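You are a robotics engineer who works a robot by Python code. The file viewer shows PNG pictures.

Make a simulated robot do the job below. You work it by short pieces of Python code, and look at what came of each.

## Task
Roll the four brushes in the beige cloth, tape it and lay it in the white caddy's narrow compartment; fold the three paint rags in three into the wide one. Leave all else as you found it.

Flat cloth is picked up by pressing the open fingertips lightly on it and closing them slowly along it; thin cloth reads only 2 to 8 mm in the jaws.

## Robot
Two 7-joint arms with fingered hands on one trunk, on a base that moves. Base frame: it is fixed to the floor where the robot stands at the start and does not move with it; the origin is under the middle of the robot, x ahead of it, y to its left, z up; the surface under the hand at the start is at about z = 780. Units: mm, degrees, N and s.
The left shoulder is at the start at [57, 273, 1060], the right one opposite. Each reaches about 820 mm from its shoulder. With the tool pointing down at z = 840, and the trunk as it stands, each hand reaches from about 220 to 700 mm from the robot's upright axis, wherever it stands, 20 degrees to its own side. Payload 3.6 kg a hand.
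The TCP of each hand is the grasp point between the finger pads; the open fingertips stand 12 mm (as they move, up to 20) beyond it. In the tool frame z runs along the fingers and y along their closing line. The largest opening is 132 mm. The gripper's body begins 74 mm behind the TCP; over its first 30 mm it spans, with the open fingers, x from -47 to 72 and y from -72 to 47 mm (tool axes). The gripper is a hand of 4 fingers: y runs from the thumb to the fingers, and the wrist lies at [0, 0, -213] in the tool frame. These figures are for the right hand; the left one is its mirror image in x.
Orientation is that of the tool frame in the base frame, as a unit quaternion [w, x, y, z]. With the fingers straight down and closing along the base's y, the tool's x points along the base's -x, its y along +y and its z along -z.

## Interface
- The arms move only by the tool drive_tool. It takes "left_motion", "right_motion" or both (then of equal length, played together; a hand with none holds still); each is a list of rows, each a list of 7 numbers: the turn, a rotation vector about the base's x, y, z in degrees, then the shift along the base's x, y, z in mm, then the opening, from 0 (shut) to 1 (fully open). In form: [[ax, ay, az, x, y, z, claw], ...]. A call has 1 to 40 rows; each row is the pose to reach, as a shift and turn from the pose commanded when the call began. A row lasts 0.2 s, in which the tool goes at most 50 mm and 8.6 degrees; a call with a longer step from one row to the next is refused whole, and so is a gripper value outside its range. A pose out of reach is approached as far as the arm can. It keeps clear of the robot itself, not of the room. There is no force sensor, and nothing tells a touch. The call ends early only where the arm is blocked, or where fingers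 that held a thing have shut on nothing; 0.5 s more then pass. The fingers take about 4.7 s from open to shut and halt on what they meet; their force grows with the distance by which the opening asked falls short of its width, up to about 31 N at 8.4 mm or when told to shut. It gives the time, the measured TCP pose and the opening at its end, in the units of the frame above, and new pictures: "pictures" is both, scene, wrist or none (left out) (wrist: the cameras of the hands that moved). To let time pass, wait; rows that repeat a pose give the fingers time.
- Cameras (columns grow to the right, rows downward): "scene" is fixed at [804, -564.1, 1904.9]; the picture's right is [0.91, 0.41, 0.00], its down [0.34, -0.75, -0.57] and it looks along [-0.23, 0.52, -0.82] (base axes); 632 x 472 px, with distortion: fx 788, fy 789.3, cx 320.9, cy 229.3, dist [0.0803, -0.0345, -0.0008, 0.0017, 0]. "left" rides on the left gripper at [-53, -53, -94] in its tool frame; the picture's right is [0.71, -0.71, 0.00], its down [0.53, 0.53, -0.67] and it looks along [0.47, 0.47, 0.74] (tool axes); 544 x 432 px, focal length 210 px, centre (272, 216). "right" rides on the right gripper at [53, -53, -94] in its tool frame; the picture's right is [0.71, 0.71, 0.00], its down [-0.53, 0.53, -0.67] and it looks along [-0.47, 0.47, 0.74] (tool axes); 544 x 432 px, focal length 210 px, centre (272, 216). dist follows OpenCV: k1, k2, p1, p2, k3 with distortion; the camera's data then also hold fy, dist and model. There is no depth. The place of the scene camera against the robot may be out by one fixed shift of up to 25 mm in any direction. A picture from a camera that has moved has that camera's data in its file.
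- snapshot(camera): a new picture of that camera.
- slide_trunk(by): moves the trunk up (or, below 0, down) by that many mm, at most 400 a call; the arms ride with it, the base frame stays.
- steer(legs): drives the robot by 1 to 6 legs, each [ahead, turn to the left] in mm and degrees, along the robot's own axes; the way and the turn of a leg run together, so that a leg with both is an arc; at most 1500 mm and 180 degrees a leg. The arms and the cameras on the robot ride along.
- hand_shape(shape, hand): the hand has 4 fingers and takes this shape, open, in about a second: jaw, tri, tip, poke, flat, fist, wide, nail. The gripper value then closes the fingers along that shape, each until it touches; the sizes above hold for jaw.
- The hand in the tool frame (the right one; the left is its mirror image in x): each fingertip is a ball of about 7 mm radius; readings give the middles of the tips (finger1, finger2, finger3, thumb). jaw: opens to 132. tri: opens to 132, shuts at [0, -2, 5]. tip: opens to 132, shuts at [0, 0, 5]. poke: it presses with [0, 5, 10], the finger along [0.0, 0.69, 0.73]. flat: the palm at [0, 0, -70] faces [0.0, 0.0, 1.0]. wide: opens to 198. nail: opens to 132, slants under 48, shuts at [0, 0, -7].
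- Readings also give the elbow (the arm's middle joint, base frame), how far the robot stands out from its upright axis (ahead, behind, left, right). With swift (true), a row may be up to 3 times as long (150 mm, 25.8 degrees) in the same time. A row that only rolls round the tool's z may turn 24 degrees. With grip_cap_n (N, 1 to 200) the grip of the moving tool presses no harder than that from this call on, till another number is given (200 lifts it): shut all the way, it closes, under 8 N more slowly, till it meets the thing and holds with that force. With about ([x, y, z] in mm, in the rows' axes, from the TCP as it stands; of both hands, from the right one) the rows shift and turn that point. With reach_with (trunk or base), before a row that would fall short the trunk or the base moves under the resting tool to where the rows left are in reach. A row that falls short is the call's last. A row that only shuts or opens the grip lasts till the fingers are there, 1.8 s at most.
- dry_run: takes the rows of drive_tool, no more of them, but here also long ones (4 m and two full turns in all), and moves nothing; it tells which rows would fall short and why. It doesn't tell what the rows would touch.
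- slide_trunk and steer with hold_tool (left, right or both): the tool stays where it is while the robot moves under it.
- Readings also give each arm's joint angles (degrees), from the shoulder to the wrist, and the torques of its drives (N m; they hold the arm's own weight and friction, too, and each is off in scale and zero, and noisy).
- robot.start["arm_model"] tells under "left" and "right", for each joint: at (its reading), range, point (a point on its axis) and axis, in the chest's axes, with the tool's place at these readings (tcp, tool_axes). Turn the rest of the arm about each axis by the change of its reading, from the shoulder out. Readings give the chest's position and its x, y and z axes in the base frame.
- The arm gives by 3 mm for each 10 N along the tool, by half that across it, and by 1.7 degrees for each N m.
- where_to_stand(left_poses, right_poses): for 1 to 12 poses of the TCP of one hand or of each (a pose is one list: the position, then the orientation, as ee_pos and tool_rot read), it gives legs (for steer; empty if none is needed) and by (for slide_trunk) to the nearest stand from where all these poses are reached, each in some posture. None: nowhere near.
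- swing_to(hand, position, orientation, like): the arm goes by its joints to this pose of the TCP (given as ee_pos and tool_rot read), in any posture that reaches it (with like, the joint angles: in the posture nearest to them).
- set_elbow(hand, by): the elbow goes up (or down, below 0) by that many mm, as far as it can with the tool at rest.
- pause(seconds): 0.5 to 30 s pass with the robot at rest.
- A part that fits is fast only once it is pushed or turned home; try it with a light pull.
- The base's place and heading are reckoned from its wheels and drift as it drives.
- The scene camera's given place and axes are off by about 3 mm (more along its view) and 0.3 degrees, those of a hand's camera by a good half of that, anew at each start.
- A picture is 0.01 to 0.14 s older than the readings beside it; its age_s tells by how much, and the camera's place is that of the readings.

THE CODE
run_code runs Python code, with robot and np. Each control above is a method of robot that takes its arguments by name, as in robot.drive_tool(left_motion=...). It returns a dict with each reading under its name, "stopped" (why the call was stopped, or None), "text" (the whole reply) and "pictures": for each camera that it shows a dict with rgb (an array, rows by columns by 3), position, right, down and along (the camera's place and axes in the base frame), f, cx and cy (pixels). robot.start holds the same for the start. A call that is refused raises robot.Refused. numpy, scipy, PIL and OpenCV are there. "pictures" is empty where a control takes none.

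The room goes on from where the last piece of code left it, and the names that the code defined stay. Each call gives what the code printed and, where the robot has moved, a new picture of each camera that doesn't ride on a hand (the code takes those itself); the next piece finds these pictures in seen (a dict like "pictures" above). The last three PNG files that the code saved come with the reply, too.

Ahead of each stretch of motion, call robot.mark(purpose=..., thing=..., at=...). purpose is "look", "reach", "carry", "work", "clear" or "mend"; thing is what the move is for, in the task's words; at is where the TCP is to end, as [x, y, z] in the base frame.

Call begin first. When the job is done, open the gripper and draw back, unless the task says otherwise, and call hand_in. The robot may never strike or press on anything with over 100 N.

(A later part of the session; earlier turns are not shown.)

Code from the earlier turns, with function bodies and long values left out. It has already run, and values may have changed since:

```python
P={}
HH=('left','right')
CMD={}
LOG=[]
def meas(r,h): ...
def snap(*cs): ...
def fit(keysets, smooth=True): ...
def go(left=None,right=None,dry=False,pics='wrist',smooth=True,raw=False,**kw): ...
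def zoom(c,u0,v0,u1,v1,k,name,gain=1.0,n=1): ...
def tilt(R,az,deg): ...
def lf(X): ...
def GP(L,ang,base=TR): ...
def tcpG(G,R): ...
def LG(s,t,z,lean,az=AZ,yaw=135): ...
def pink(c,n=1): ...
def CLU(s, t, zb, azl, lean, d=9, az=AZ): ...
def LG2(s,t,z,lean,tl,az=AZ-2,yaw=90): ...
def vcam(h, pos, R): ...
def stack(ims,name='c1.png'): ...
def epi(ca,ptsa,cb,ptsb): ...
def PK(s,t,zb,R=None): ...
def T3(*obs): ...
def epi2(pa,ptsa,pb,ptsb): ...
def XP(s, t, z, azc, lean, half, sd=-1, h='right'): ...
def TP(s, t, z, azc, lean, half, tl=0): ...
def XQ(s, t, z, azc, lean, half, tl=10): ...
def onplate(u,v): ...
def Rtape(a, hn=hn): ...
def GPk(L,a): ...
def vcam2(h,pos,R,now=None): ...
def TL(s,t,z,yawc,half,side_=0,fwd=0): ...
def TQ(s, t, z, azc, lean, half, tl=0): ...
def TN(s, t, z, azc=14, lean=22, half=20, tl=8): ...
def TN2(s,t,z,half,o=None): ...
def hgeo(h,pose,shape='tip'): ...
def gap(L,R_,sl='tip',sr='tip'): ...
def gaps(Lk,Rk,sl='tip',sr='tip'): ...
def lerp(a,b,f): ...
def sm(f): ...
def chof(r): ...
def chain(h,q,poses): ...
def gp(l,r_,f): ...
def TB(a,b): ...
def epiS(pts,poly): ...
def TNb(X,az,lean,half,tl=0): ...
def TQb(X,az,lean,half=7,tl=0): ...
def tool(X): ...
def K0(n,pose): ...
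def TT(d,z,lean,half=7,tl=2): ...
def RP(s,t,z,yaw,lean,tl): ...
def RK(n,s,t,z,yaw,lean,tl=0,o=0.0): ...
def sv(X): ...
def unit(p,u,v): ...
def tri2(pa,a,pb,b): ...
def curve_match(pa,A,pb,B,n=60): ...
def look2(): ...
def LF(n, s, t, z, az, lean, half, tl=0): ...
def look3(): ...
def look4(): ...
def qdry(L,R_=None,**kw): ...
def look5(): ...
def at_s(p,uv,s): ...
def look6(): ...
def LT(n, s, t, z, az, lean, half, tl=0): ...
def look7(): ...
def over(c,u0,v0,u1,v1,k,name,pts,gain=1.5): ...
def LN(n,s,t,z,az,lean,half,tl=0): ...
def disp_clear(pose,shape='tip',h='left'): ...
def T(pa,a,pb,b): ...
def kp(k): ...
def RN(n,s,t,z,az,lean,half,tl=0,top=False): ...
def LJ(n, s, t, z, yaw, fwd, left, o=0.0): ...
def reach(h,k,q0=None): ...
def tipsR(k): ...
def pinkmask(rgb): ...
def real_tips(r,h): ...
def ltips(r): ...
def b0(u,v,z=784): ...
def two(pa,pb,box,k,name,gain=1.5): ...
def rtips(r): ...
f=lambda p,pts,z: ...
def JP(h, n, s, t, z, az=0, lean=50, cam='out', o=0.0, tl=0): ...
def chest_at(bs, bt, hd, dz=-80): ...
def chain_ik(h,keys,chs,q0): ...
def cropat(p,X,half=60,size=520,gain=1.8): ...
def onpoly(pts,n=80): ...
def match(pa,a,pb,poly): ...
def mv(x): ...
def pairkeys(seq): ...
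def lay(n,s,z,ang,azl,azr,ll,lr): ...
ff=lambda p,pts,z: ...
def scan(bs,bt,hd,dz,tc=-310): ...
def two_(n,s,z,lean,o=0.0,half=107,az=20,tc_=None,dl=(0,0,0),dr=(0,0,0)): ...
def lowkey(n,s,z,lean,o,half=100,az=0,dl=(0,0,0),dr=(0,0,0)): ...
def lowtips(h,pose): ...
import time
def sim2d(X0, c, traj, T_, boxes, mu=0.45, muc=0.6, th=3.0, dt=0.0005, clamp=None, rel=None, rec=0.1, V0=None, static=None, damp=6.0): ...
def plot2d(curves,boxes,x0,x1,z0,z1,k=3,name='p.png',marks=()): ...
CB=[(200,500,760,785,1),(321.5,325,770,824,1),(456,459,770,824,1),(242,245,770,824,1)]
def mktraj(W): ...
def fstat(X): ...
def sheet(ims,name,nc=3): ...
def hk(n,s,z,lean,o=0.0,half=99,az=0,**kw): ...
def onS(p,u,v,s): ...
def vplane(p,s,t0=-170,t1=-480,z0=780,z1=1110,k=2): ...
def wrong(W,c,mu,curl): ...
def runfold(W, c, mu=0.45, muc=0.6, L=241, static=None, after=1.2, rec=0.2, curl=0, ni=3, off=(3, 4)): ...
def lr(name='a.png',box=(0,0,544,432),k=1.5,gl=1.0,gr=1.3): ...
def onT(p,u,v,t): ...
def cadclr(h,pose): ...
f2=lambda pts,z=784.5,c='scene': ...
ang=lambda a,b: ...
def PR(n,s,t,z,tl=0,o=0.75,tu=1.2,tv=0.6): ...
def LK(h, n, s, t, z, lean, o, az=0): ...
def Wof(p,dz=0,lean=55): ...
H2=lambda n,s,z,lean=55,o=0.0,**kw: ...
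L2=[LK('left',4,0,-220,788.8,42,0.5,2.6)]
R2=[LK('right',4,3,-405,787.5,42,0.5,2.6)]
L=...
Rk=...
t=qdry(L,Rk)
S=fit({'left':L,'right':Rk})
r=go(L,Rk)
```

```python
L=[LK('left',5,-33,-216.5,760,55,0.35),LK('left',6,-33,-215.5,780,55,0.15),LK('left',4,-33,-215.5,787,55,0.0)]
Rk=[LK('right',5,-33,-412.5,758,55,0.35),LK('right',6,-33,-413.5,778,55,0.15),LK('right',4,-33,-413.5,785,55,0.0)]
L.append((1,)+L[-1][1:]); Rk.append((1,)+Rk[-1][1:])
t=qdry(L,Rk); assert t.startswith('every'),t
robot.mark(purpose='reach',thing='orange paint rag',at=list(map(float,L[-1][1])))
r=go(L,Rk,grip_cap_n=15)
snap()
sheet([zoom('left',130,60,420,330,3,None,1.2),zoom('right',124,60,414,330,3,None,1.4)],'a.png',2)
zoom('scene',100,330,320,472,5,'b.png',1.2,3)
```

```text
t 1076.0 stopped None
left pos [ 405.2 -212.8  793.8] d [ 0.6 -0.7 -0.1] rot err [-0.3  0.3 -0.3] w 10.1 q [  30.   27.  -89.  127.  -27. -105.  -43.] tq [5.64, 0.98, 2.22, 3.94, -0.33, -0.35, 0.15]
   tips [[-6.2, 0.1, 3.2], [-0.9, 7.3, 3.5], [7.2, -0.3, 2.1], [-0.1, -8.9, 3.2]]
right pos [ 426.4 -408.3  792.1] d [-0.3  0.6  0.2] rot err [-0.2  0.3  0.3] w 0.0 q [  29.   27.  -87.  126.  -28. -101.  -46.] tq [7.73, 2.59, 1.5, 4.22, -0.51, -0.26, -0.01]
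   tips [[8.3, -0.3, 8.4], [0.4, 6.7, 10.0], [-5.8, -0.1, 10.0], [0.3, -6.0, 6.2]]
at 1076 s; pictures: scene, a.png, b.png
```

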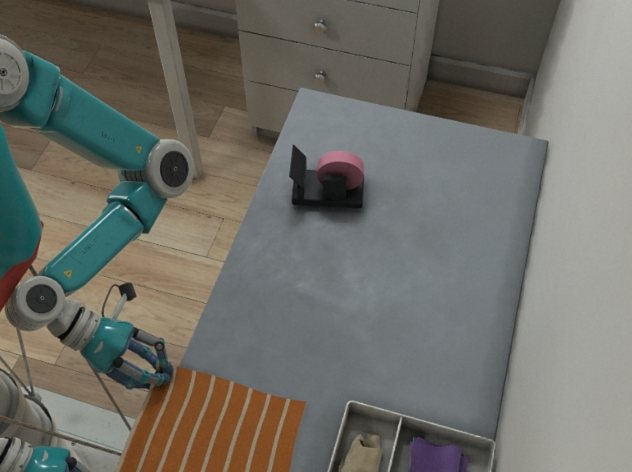

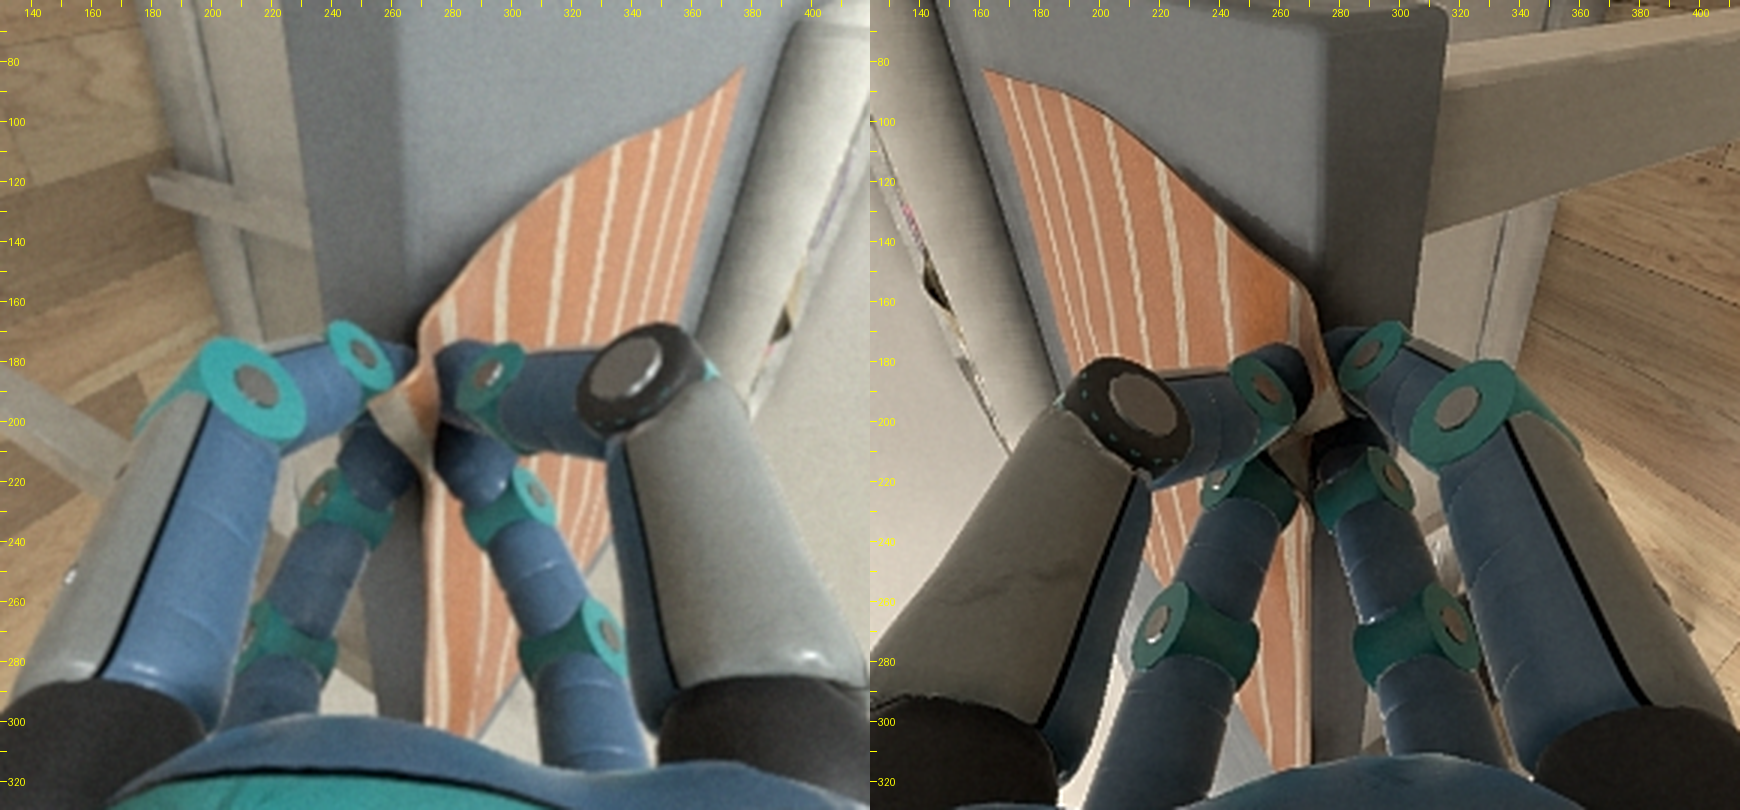

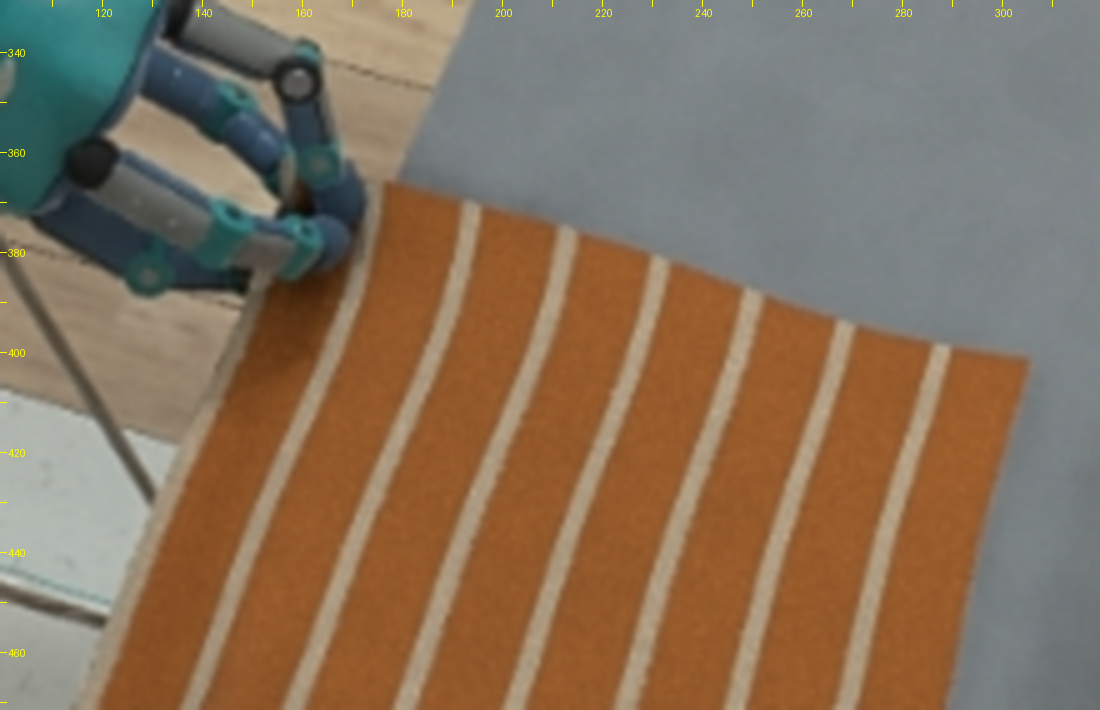

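```python
print(f2([(305.5,401),(288.5,470),(180,366.5)]).round(1).tolist(),f2([(161,82)],784,'right').round(1).tolist(),f2([(378,81)],784.5,'left').round(1).tolist())
tc=-314.5
H3=lambda n,s,z,lean=55,o=0.0,**kw: hk(n,s,z,lean,o,half=99,**kw)
K=[H3(6,25,885)]
L=[k[0] for k in K]; Rk=[k[1] for k in K]
t=qdry(L,Rk); assert t.startswith('every'),t
robot.mark(purpose='carry',thing='orange paint rag',at=list(map(float,L[-1][1])))
r=go(L,Rk)
snap()
sheet([zoom('left',130,60,420,330,3,None,1.2),zoom('right',124,60,414,330,3,None,1.4)],'a.png',2)
```

```text
[[183.2, -189.1], [191.7, -294.3], [-18.9, -193.0]] [[204.2, -435.8]] [[186.8, -187.2]]
t 1077.7 stopped None
left pos [ 459.5 -206.   887.3] d [ 0.1 -0.  -0.6] rot err [-0.2  0.1 -0.2] w 10.1 q [  39.   27.  -74.  135.  -13. -111.  -53.] tq [8.17, 1.15, 3.18, 2.89, -0.57, -0.47, 0.12]
   tips [[-6.2, 0.1, 3.2], [-0.9, 7.3, 3.5], [7.2, -0.3, 2.1], [-0.1, -8.9, 3.2]]
right pos [ 481.  -402.4  888.5] d [-0.5  0.4  0.6] rot err [-0.1  0.4  0.3] w 0.0 q [  38.   27.  -73.  135.  -13. -109.  -56.] tq [9.25, 2.92, 2.15, 3.19, -0.52, -0.32, 0.0]
   tips [[8.3, -0.3, 8.4], [0.4, 6.7, 10.0], [-6.8, 0.5, 9.9], [0.3, -6.0, 6.2]]
at 1078 s; pictures: scene, a.png
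```

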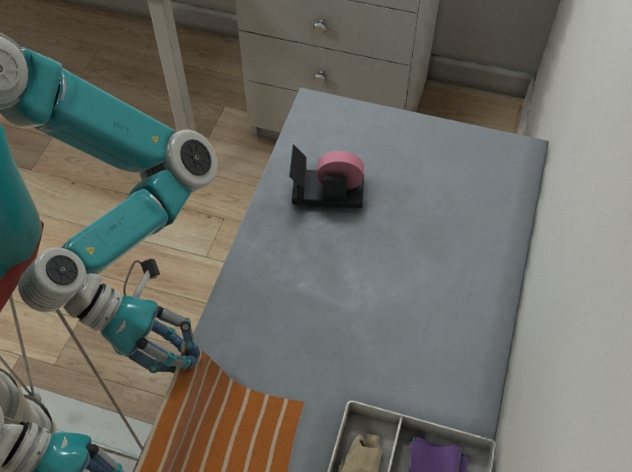

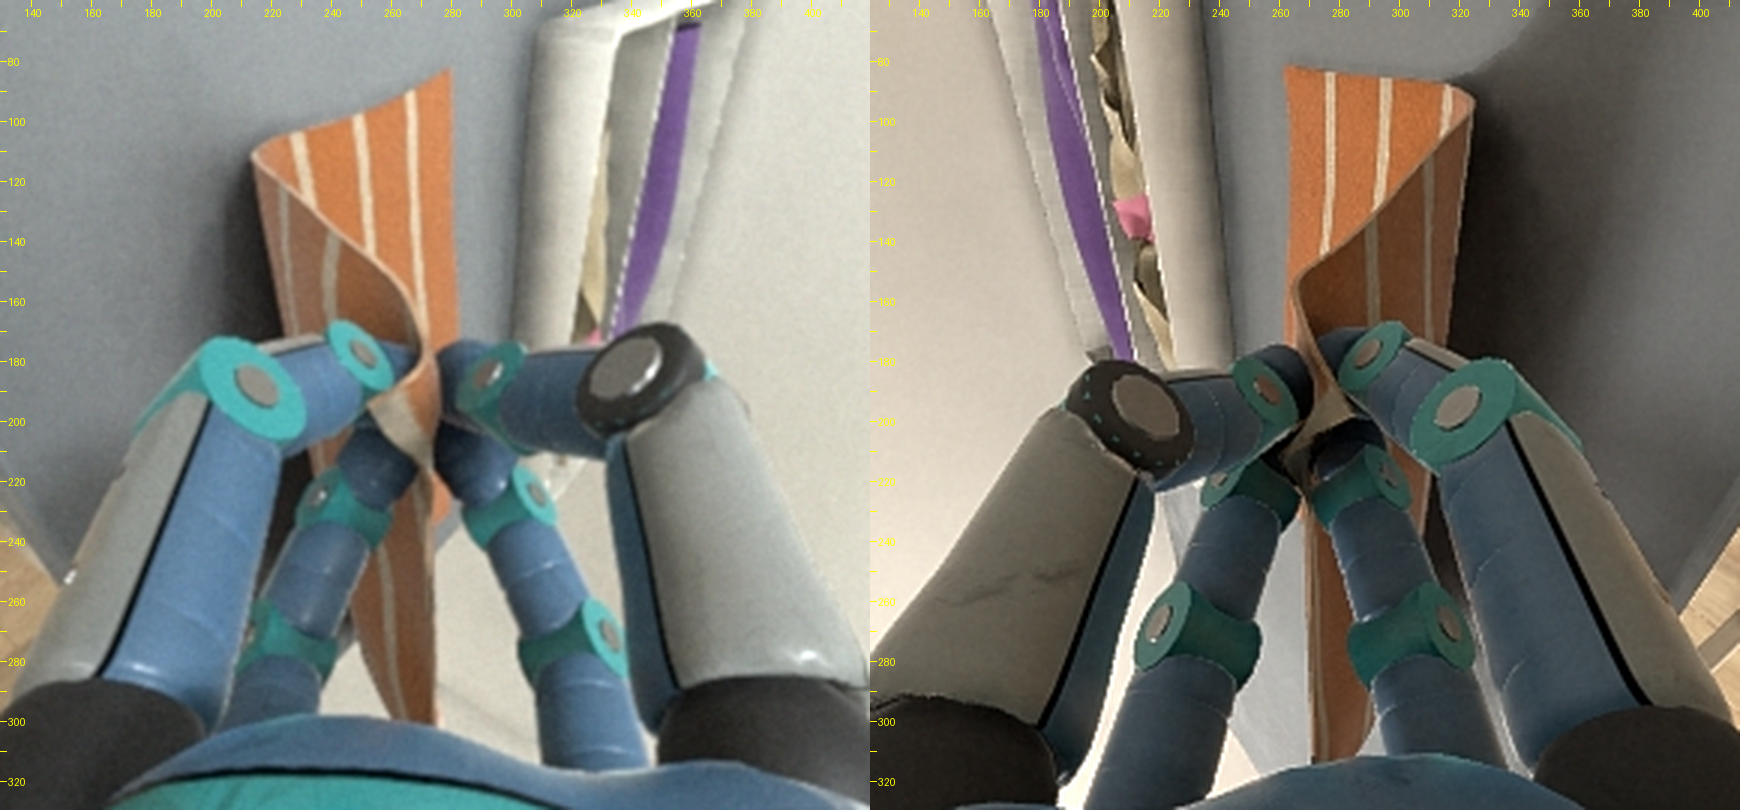

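```python
tc=-326
K=[H3(5,112,1008,tc_=-317,dr=(0,0,6)),H3(4,218,1082,tc_=-321,dr=(0,0,13)),H3(5,372,1094,dr=(0,0,13)),H3(5,426,1094,dr=(0,0,13))]
L=[k[0] for k in K]; Rk=[k[1] for k in K]
t=qdry(L,Rk); assert t.startswith('every'),t
robot.mark(purpose='carry',thing='orange paint rag',at=list(map(float,L[-1][1])))
r=go(L,Rk)
time.sleep(2.4)
snap(); lr()
sheet([zoom('left',0,70,280,290,3,None,1.1,3),zoom('right',264,70,544,290,3,None,1.4,3)],'b.png',2)
```

```text
t 1082.5 stopped None
left pos [ 859.7 -173.1 1096.3] d [ 0.5 -0.4 -0.6] rot err [-0.4  0.2 -0.3] w 10.1 q [ 85.  15. -39.  43.  25. -63. -93.] tq [16.82, 6.1, 2.55, 2.44, -0.56, 0.08, 0.13]
   tips [[-6.2, 0.1, 3.2], [-0.9, 7.3, 3.5], [7.2, -0.3, 2.1], [-0.1, -8.9, 3.2]]
right pos [ 881.8 -368.8 1109.4] d [ 0.5  0.7 -0.5] rot err [-0.4  0.1  0.4] w 0.0 q [ 86.  14. -38.  40.  27. -62. -98.] tq [20.61, 7.81, 1.51, 2.63, -0.45, 0.21, 0.06]
   tips [[7.9, -0.5, 6.7], [0.4, 6.7, 10.0], [-6.5, 0.5, 9.8], [0.3, -6.0, 6.2]]
at 1083 s; pictures: scene, a.png, b.png
```

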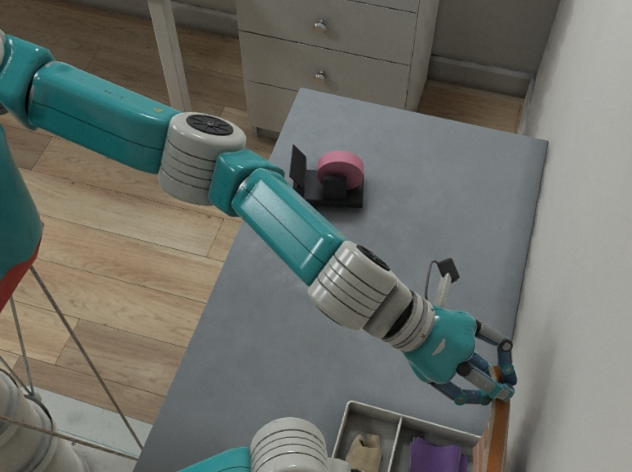

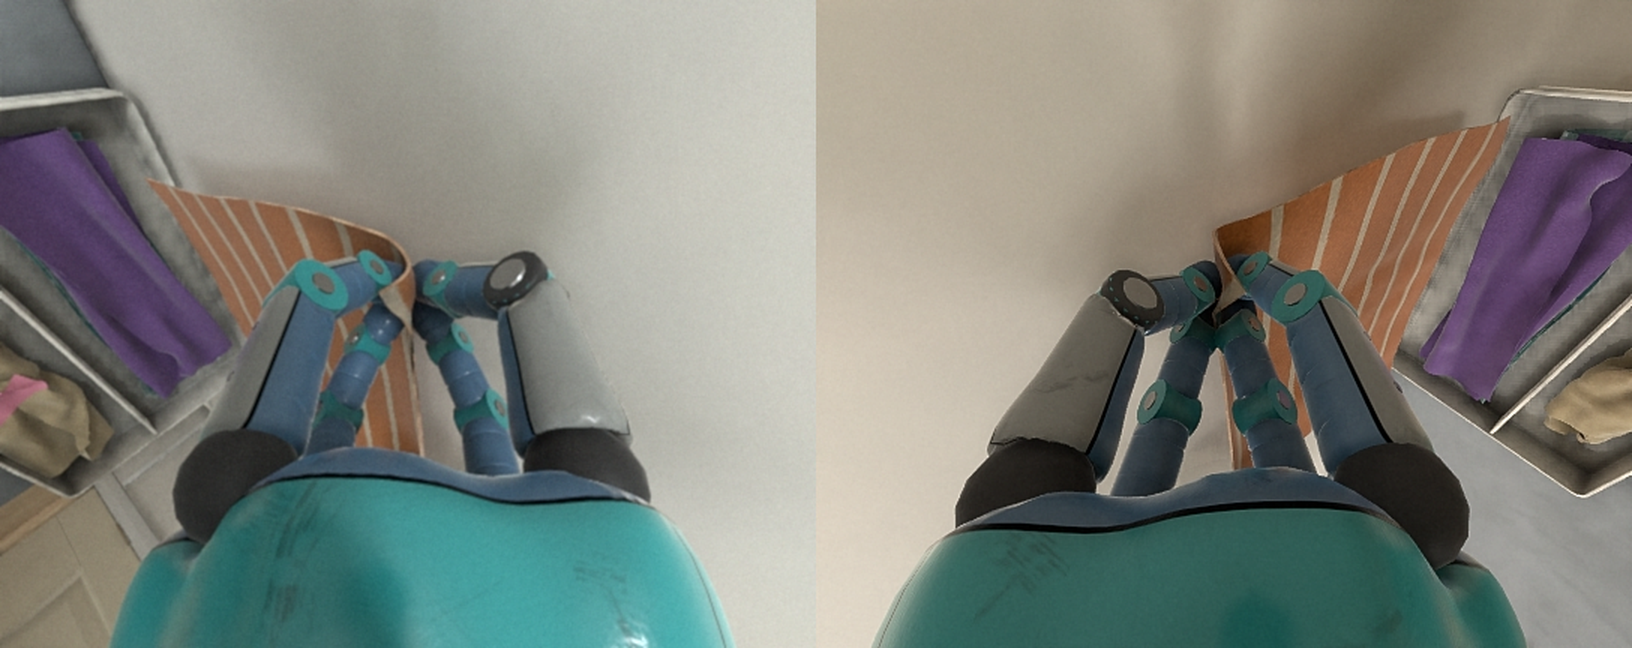

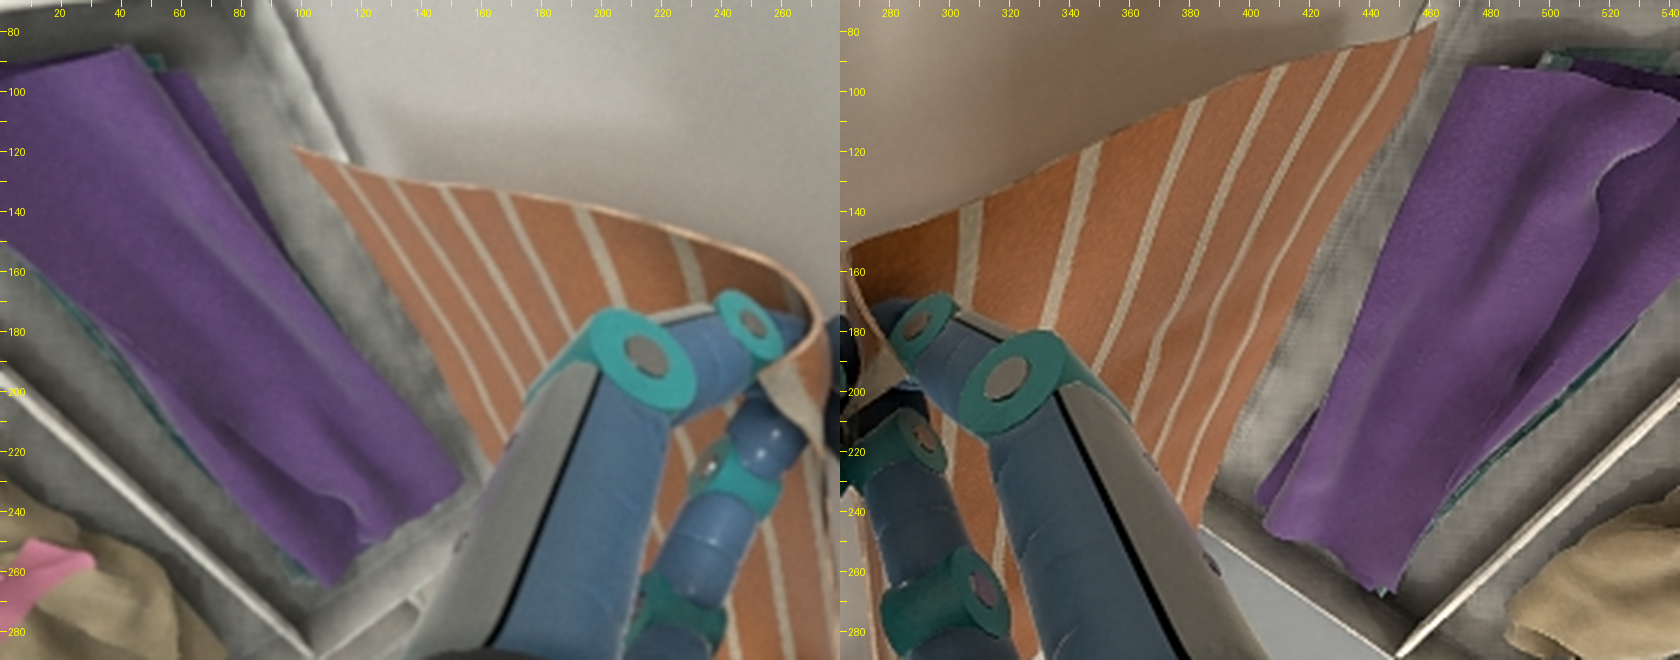

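```python
for z in (870,880,890): print(z,ff(P['left'],[(97,118),(130,168),(162,225)],z),ff(P['right'],[(463,76),(425,150),(403,195),(384,245)],z))
for nm,a,b in (('R nearfold',(110,265),(543,110)),('R top end',(122,250),(543,103)),('R dent',(113,235),(517,128)),('R farfold',(153,230),(473,92)),('L farfold',(41,85),(405,244)),('L hem',(62,94),(402,237))):
    print(nm,T(P['left'],a,P['right'],b))
print('far edge',ff(P['left'],[(41,85),(75,128),(105,170),(153,228)],818),ff(P['right'],[(473,92),(445,155),(425,205),(405,244)],818))
```

```text
870 [(429, -223), (436, -284), (440, -388)] [(439, -463), (438, -387), (436, -320), (426, -220)]
880 [(426, -221), (432, -280), (436, -379)] [(436, -464), (435, -391), (433, -326), (423, -229)]
890 [(423, -218), (429, -275), (433, -371)] [(433, -465), (432, -394), (430, -332), (420, -239)]
R nearfold (array([ 366. , -439.3,  823.6]), np.float64(17.9))
R top end (array([ 382.2, -441.8,  804.3]), np.float64(4.1))
R dent (array([ 386.9, -413.4,  793.9]), np.float64(2.4))
R farfold (array([ 441.9, -441. ,  805. ]), np.float64(1.8))
L farfold (array([ 412.2, -197.7,  812.6]), np.float64(3.1))
L hem (array([ 423.4, -207.9,  813.2]), np.float64(5.0))
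far edge [(413, -197), (418, -241), (423, -298), (441, -426)] [(438, -443), (429, -370), (417, -290), (410, -203)]
at 1083 s; pictures: none, as the robot has not moved
```

```python
def prof(sf): return (np.array([300,344,348,356,366,385,sf-24,sf-12,sf-3,sf+1,sf+6,500.]),np.array([780,780,810,819,817,805,812,821,818,808,780,780.]))
ims=[]
for p0 in ([426,1040,354,966,359,940,428,874,422,858,370,850],[426,1037,354,962,358,938,428,874,422,858,372,850]):
  for c,mu,dz,sf in ((17,0.5,0,422),(20,0.6,-4,422),(20,0.6,4,412),(18,0.5,0,438)):
    W=[(t,s,z+dz,l) for t,s,z,l in Wof(p0)]; GS2=prof(sf)
    o=runfold(W,c,mu,L=242,ni=3,static=GS2,off=(5,4)); print(c,dz,sf,o[0][-1].round(),fstat(o[-1])); ims.append(plot2d([np.c_[GS2]]+o[::2]+[o[-1]],CB,300,480,775,900,2.2,None))
sheet(ims,'a.png',4)
```

```text
17 0 422 [433. 824.] {'hem': 431, 'folds': [(89, 352), (169, 421)], 'end': 351, 'top': 839}
20 -4 422 [434. 820.] {'hem': 437, 'folds': [(89, 362), (161, 425)], 'end': 356, 'top': 843}
20 4 412 [434. 828.] {'hem': 415, 'folds': [(65, 362), (202, 460)], 'end': 424, 'top': 837}
18 0 438 [434. 824.] {'hem': 438, 'folds': [(81, 363), (153, 420)], 'end': 348, 'top': 838}
17 0 422 [433. 821.] {'hem': 432, 'folds': [(89, 354), (169, 424)], 'end': 355, 'top': 839}
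20 -4 422 [434. 817.] {'hem': 427, 'folds': [(16, 430), (97, 369), (161, 427)], 'end': 360, 'top': 843}
20 4 412 [434. 825.] {'hem': 416, 'folds': [(73, 361), (202, 460)], 'end': 424, 'top': 837}
18 0 438 [434. 821.] {'hem': 445, 'folds': [(89, 367), (153, 420)], 'end': 345, 'top': 837}
at 1083 s; pictures: a.png
```

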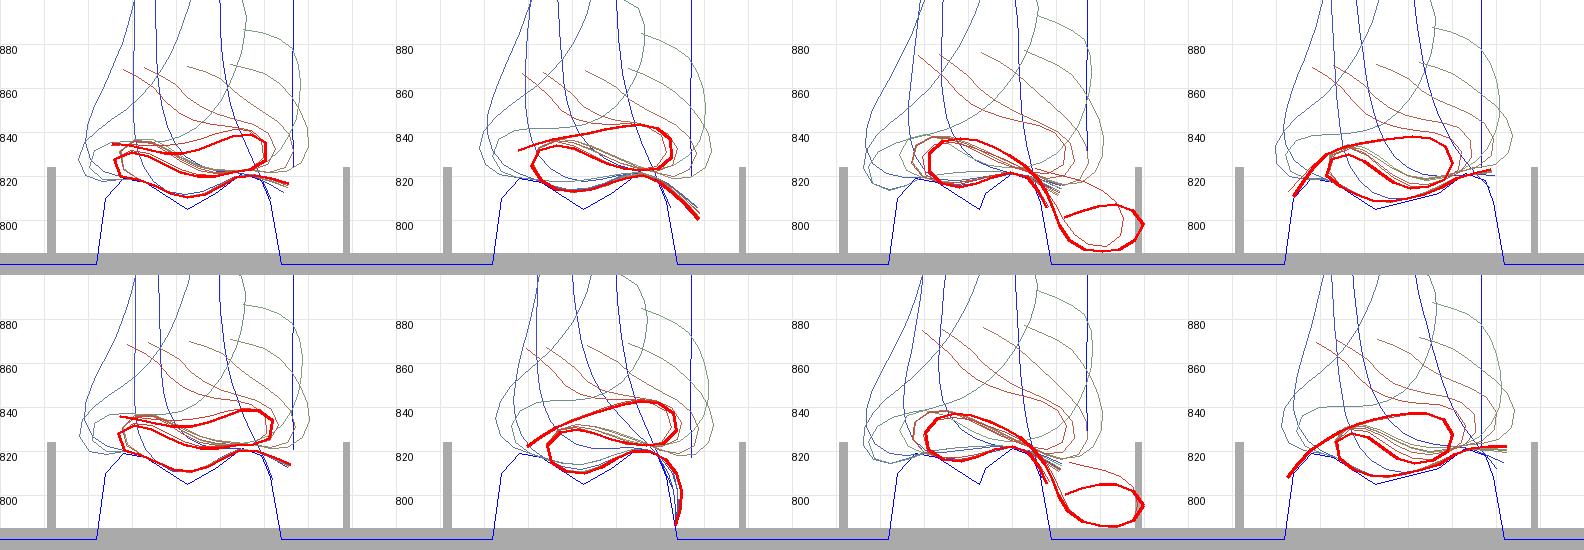

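```python
ims=[]
for p0 in ([421,1040,349,965,354,939,420,873,414,857,362,848],[421,1040,346,962,350,938,418,873,411,857,360,846]):
  for c,mu,dz,sf in ((17,0.5,0,422),(20,0.6,-4,422),(20,0.6,3,412),(18,0.5,0,438)):
    W=[(t,s,z+dz,l) for t,s,z,l in Wof(p0)]; GS2=prof(sf)
    o=runfold(W,c,mu,L=242,ni=3,static=GS2,off=(5,4)); print(c,dz,sf,o[0][-1].round(),fstat(o[-1])); ims.append(plot2d([np.c_[GS2]]+o[::2]+[o[-1]],CB,300,480,775,900,2.2,None))
sheet(ims,'a.png',4)
```

```text
17 0 422 [428. 824.] {'hem': 429, 'folds': [(97, 340), (161, 397)], 'end': 329, 'top': 832}
20 -4 422 [429. 820.] {'hem': 432, 'folds': [(89, 346), (169, 406)], 'end': 338, 'top': 840}
20 3 412 [429. 827.] {'hem': 422, 'folds': [(89, 338), (169, 412)], 'end': 347, 'top': 842}
18 0 438 [429. 824.] {'hem': 411, 'folds': [(89, 332), (177, 408)], 'end': 350, 'top': 831}
17 0 422 [428. 824.] {'hem': 429, 'folds': [(97, 340), (161, 396)], 'end': 329, 'top': 831}
20 -4 422 [429. 820.] {'hem': 431, 'folds': [(97, 344), (169, 404)], 'end': 337, 'top': 839}
20 3 412 [429. 827.] {'hem': 422, 'folds': [(97, 335), (169, 404)], 'end': 342, 'top': 841}
18 0 438 [429. 824.] {'hem': 412, 'folds': [(97, 332), (177, 405)], 'end': 348, 'top': 830}
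at 1083 s; pictures: a.png
```

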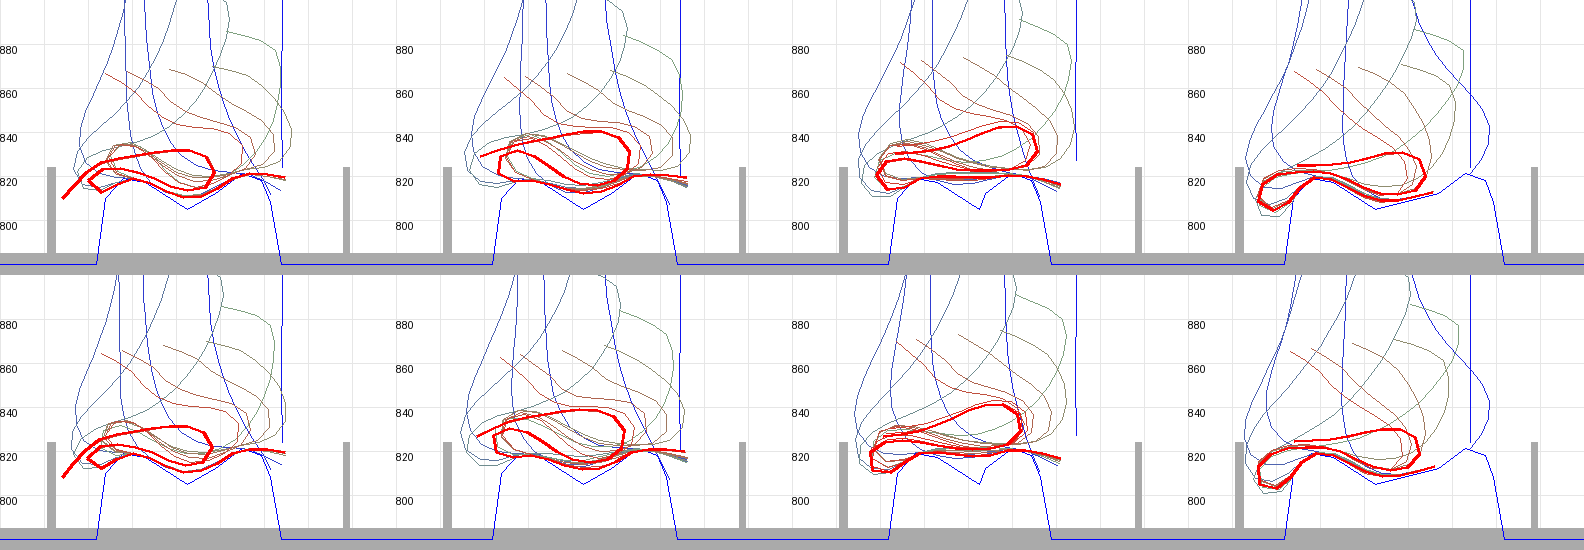

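```python
tc=-318
K=[H3(3,424,1094,dr=(4,0,6))]
L=[k[0] for k in K]; Rk=[k[1] for k in K]
t=qdry(L,Rk); assert t.startswith('every'),t
robot.mark(purpose='carry',thing='orange paint rag',at=list(map(float,L[-1][1]-np.array([0,0,55]))))
r=go(L,Rk,pics='none')
r=robot.slide_trunk(by=-55); LOG.append(r); print(r['stopped'])
for h in HH:
    p,R_=meas(r,h); print(h,np.round(sv(p+R_.apply([0,0,5])),1),np.round(p-CMD[h][0],1),r[h+'_width']); CMD[h][0]=CMD[h][0]-np.array([0,0,55.])
time.sleep(2.4)
snap(); lr()
sheet([zoom('left',0,70,280,290,3,None,1.1,3),zoom('right',264,60,544,280,3,None,1.4,3)],'b.png',2)
```

```text
t 1084.0 stopped None
left pos [ 857.  -164.5 1096.1] d [ 0.7  0.5 -0.8] rot err [-0.4  0.2 -0.3] w 10.1 q [ 84.  16. -39.  46.  25. -64. -93.] tq [17.11, 5.07, 3.38, 1.83, -0.41, 0.25, 0.11]
   tips [[-6.2, 0.1, 3.2], [-0.9, 7.3, 3.5], [7.2, -0.3, 2.1], [-0.1, -8.9, 3.2]]
right pos [ 882.7 -360.  1103. ] d [0.3 1.3 0.1] rot err [-0.4  0.1  0.4] w 0.0 q [ 87.  13. -38.  38.  26. -60. -97.] tq [21.43, 7.45, 1.31, 2.49, -0.46, 0.28, -0.01]
   tips [[7.9, -0.5, 6.7], [0.3, 5.2, 10.6], [-6.5, 0.5, 9.8], [0.3, -6.0, 6.2]]
None
left [ 424.2 -219.1 1040.1] [  0.2  -0.  -53.9] 10.1
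right [ 428.  -416.2 1046.5] [ -0.1   0.8 -53.5] 0.0
at 1085 s; pictures: scene, a.png, b.png
```

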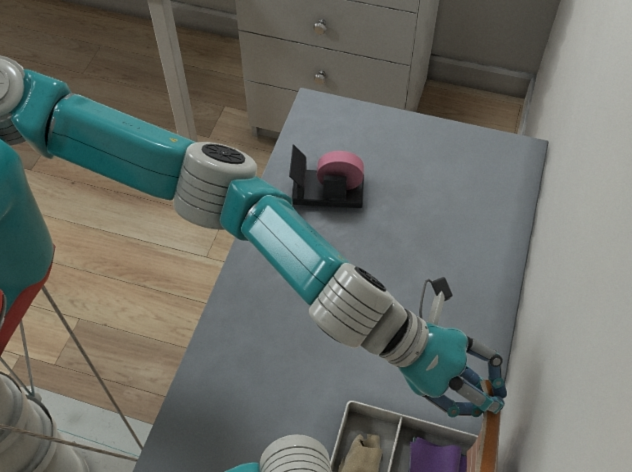

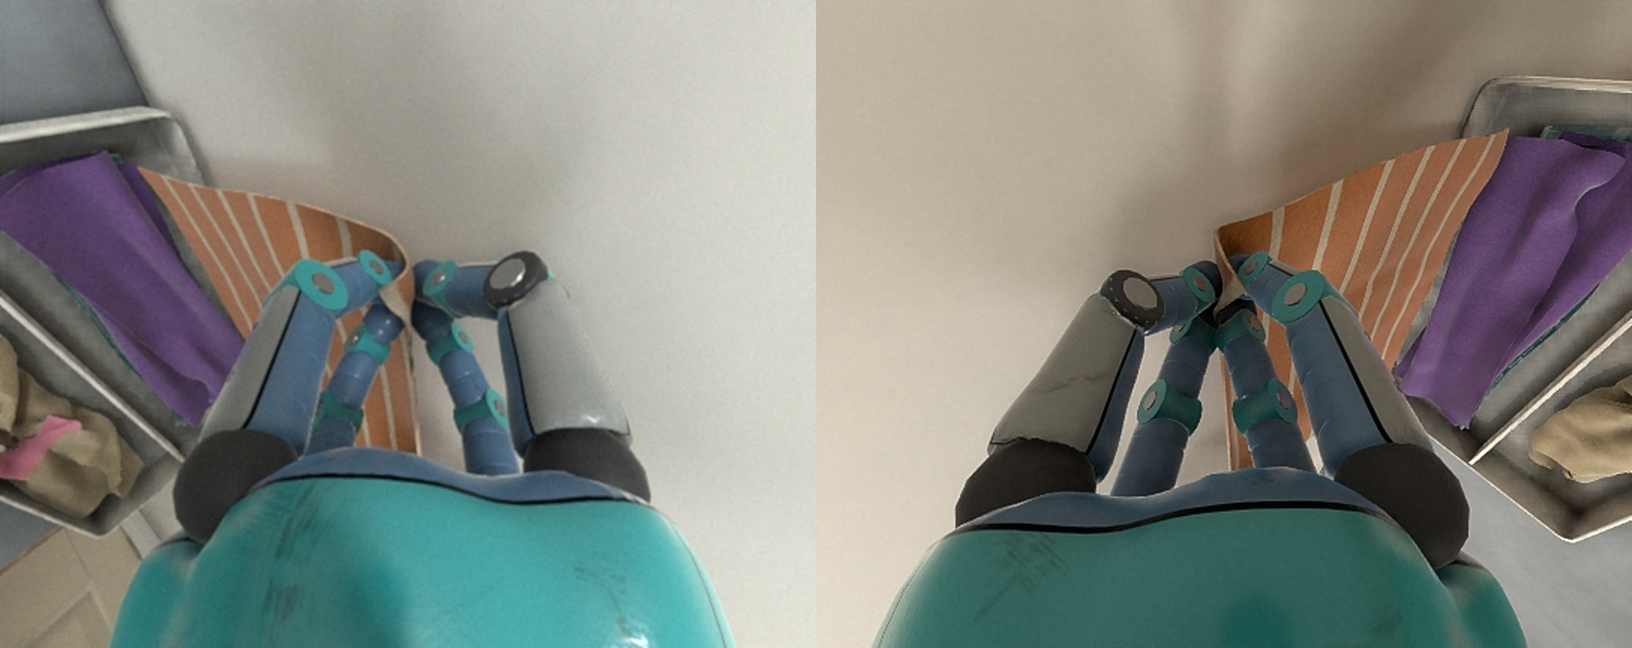

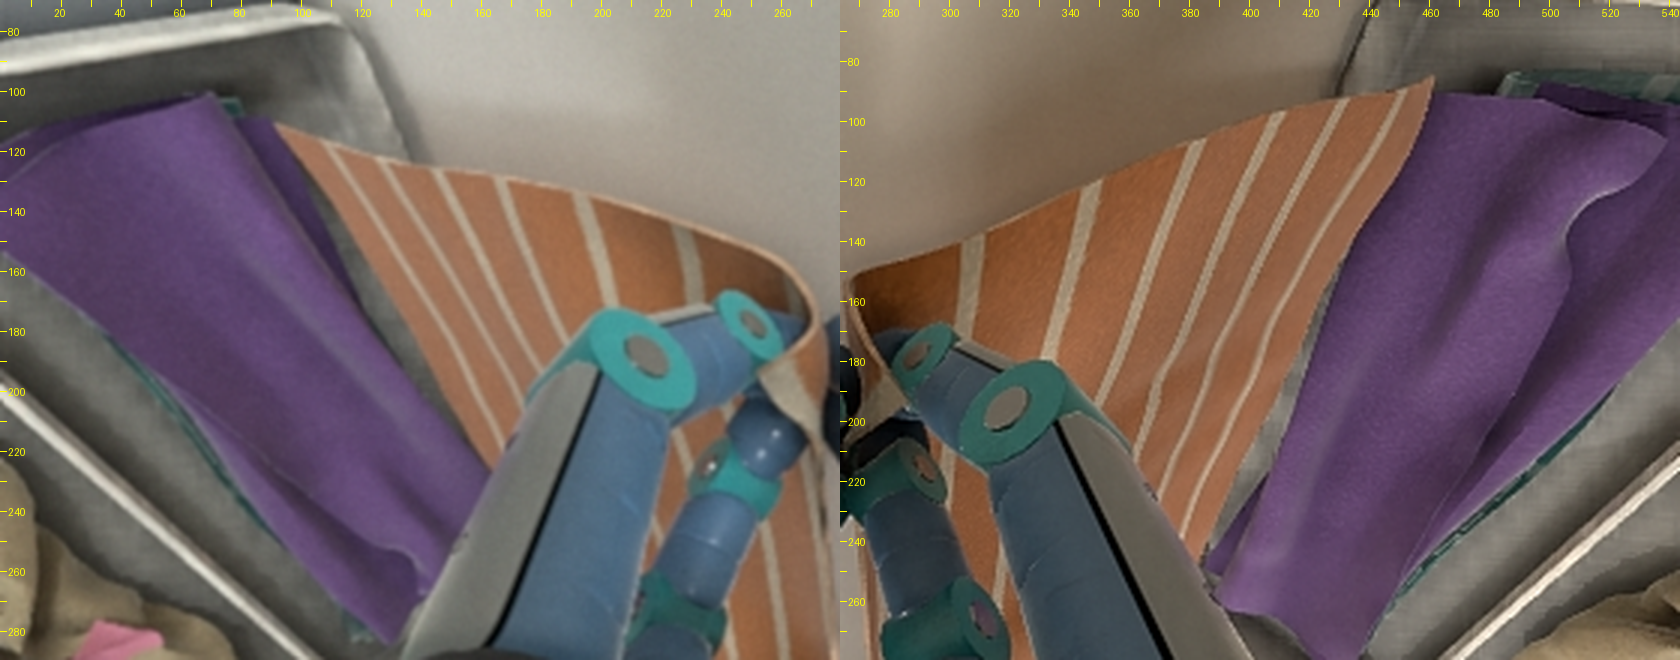

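```python
for z in (820,826,832): print(z,ff(P['left'],[(90,110),(128,168),(162,225)],z),ff(P['right'],[(461,85),(450,120),(430,148),(406,200),(385,245)],z))
zoom('right',400,60,520,180,8,'a.png',1.3,4)
```

```text
820 [(424, -206), (431, -272), (437, -375)] [(436, -449), (429, -419), (433, -387), (429, -315), (424, -224)]
826 [(422, -204), (429, -270), (435, -370)] [(434, -450), (428, -420), (432, -389), (427, -318), (422, -230)]
832 [(421, -203), (427, -267), (433, -365)] [(432, -451), (426, -422), (430, -392), (426, -322), (421, -236)]
at 1085 s; pictures: a.png
```

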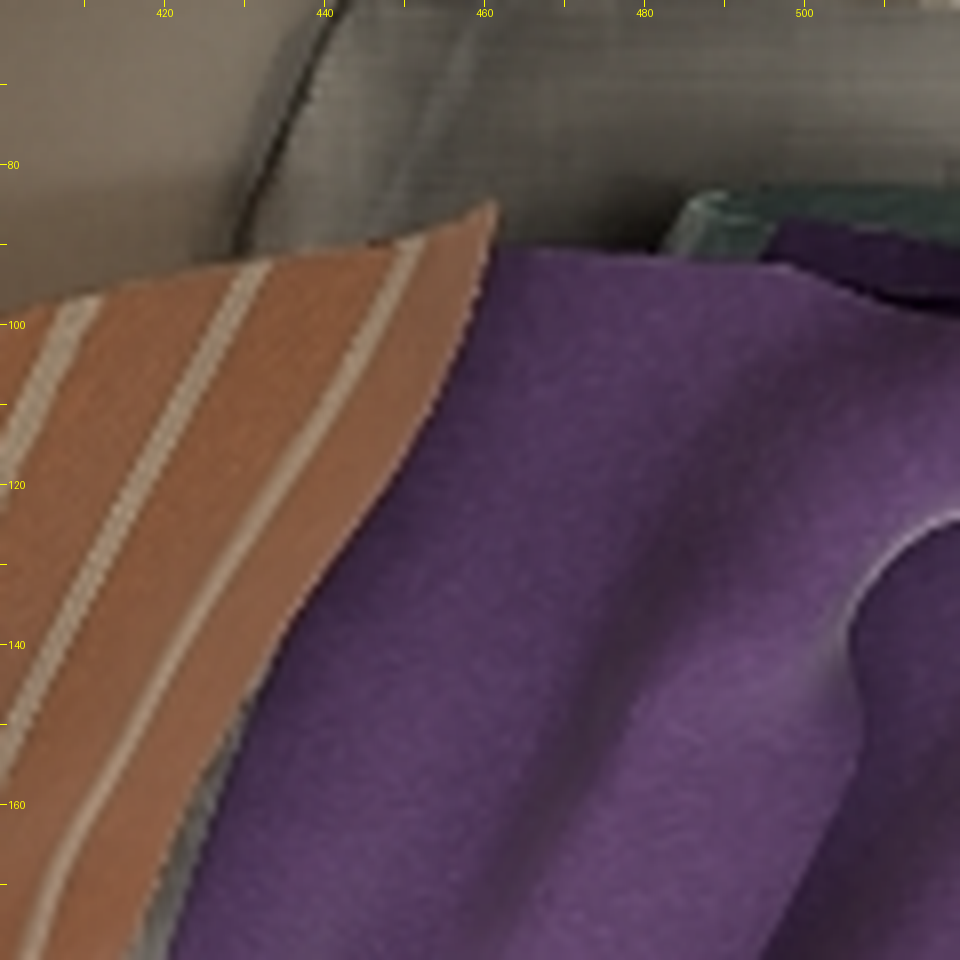

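```python
K=[H3(1,406,1035,dr=(4,0,12)),H3(1,382,1024,dr=(4,0,13)),H3(1,366,1008,dr=(4,0,11)),H3(3,352,968,dr=(3,0,8)),H3(2,357,943,dr=(3,0,7))]
L=[k[0] for k in K]; Rk=[k[1] for k in K]
t=qdry(L,Rk,smooth=False); assert t.startswith('every'),t
robot.mark(purpose='work',thing='orange paint rag',at=list(map(float,L[-1][1])))
r=go(L,Rk,smooth=False)
snap(); lr()
sheet([zoom('left',100,70,280,220,5,None),zoom('right',264,70,464,220,5,None,1.4)],'b.png',2)
```

```text
t 1088.1 stopped None
left pos [ 790.5 -172.4  945. ] d [ 0.8  0.1 -0.9] rot err [-0.3  0.2 -0.1] w 10.1 q [ 66.  21. -42.  75.  14. -73. -81.] tq [16.08, 3.03, 4.02, 2.06, -0.47, 0.02, 0.18]
   tips [[-6.2, 0.1, 3.2], [-0.9, 7.3, 3.5], [7.2, -0.3, 2.1], [-0.1, -8.9, 3.2]]
right pos [ 814.1 -368.7  953.7] d [-0.7  0.2  0.8] rot err [-0.4 -0.   0.2] w 0.0 q [ 67.  18. -39.  72.  14. -72. -86.] tq [18.48, 5.45, 2.81, 2.86, -0.44, 0.19, -0.02]
   tips [[7.9, -0.5, 6.7], [0.3, 5.2, 10.6], [-6.5, 0.5, 9.8], [0.3, -6.0, 6.2]]
at 1088 s; pictures: scene, a.png, b.png
```

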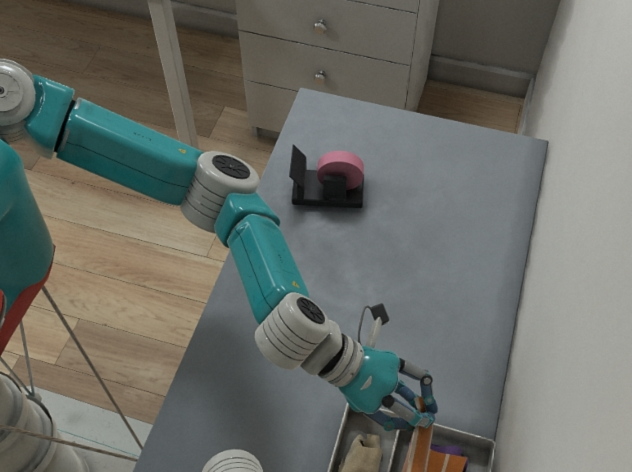

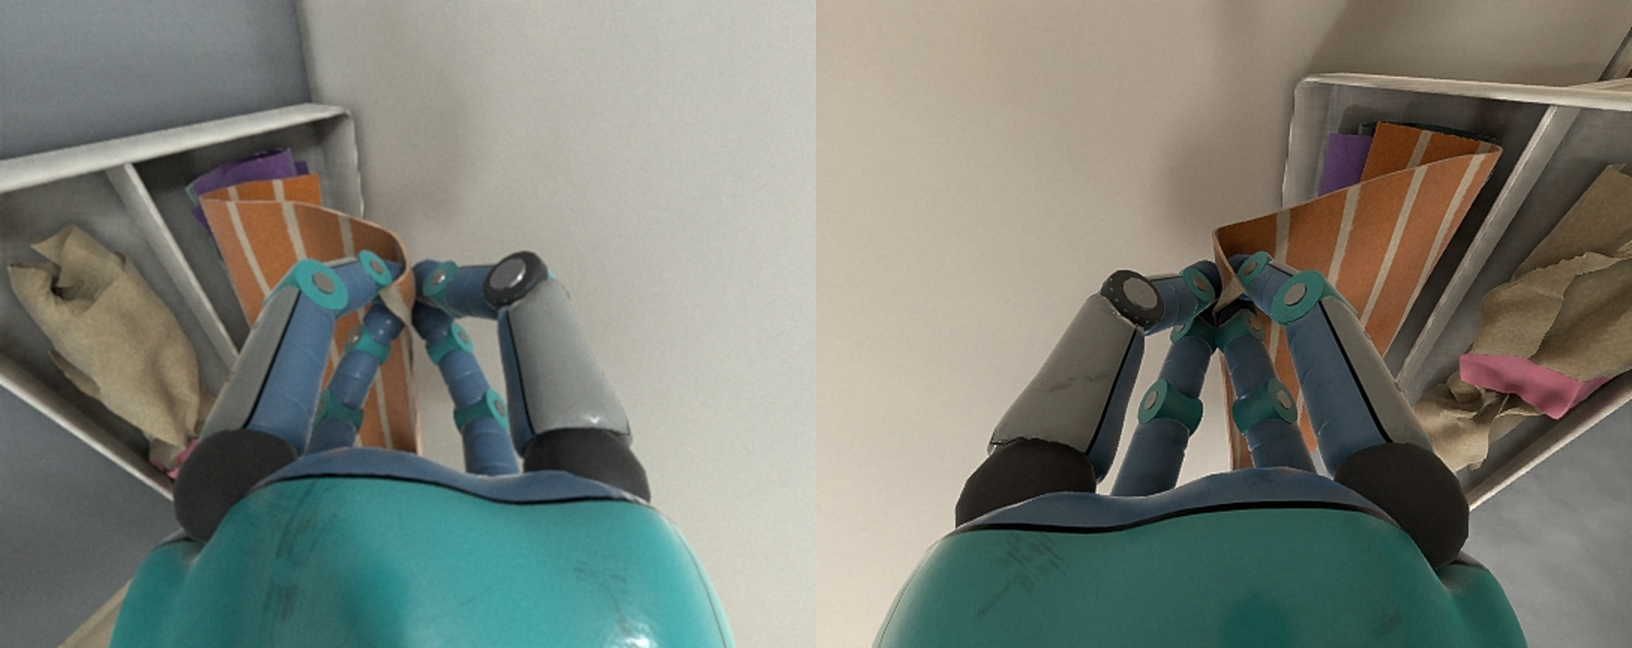

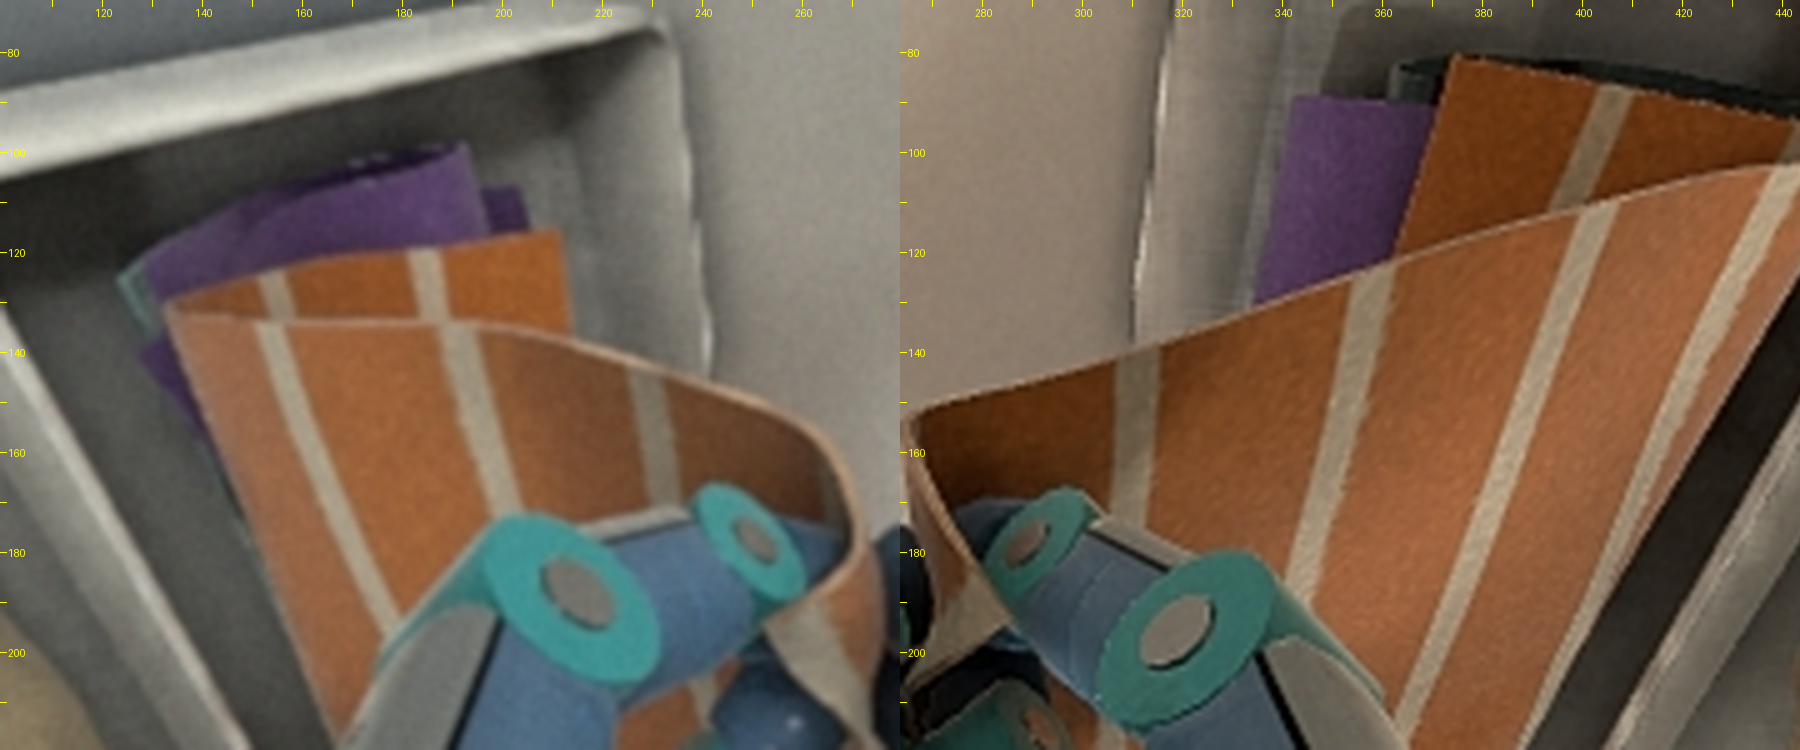

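```python
for z in (815,822): print('hem',z,ff(P['left'],[(211,115),(214,135),(185,120),(154,124)],z),ff(P['right'],[(375,80),(363,120),(407,87),(443,94)],z))
for z in (822,830): print('bend',z,ff(P['left'],[(132,131),(167,216)],z),ff(P['right'],[(457,100),(388,218)],z))
print('purple far',ff(P['left'],[(193,99)],815),ff(P['right'],[(342,89)],808))
```

```text
hem 815 [(429, -213), (429, -233), (398, -209), (369, -205)] [(401, -457), (402, -424), (373, -456), (347, -456)]
hem 822 [(424, -210), (423, -230), (394, -207), (365, -203)] [(397, -458), (397, -427), (370, -458), (344, -458)]
bend 822 [(347, -203), (345, -287)] [(335, -456), (339, -348)]
bend 830 [(344, -200), (342, -280)] [(333, -457), (337, -354)]
purple far [(412, -195)] [(439, -443)]
at 1088 s; pictures: none, as the robot has not moved
```

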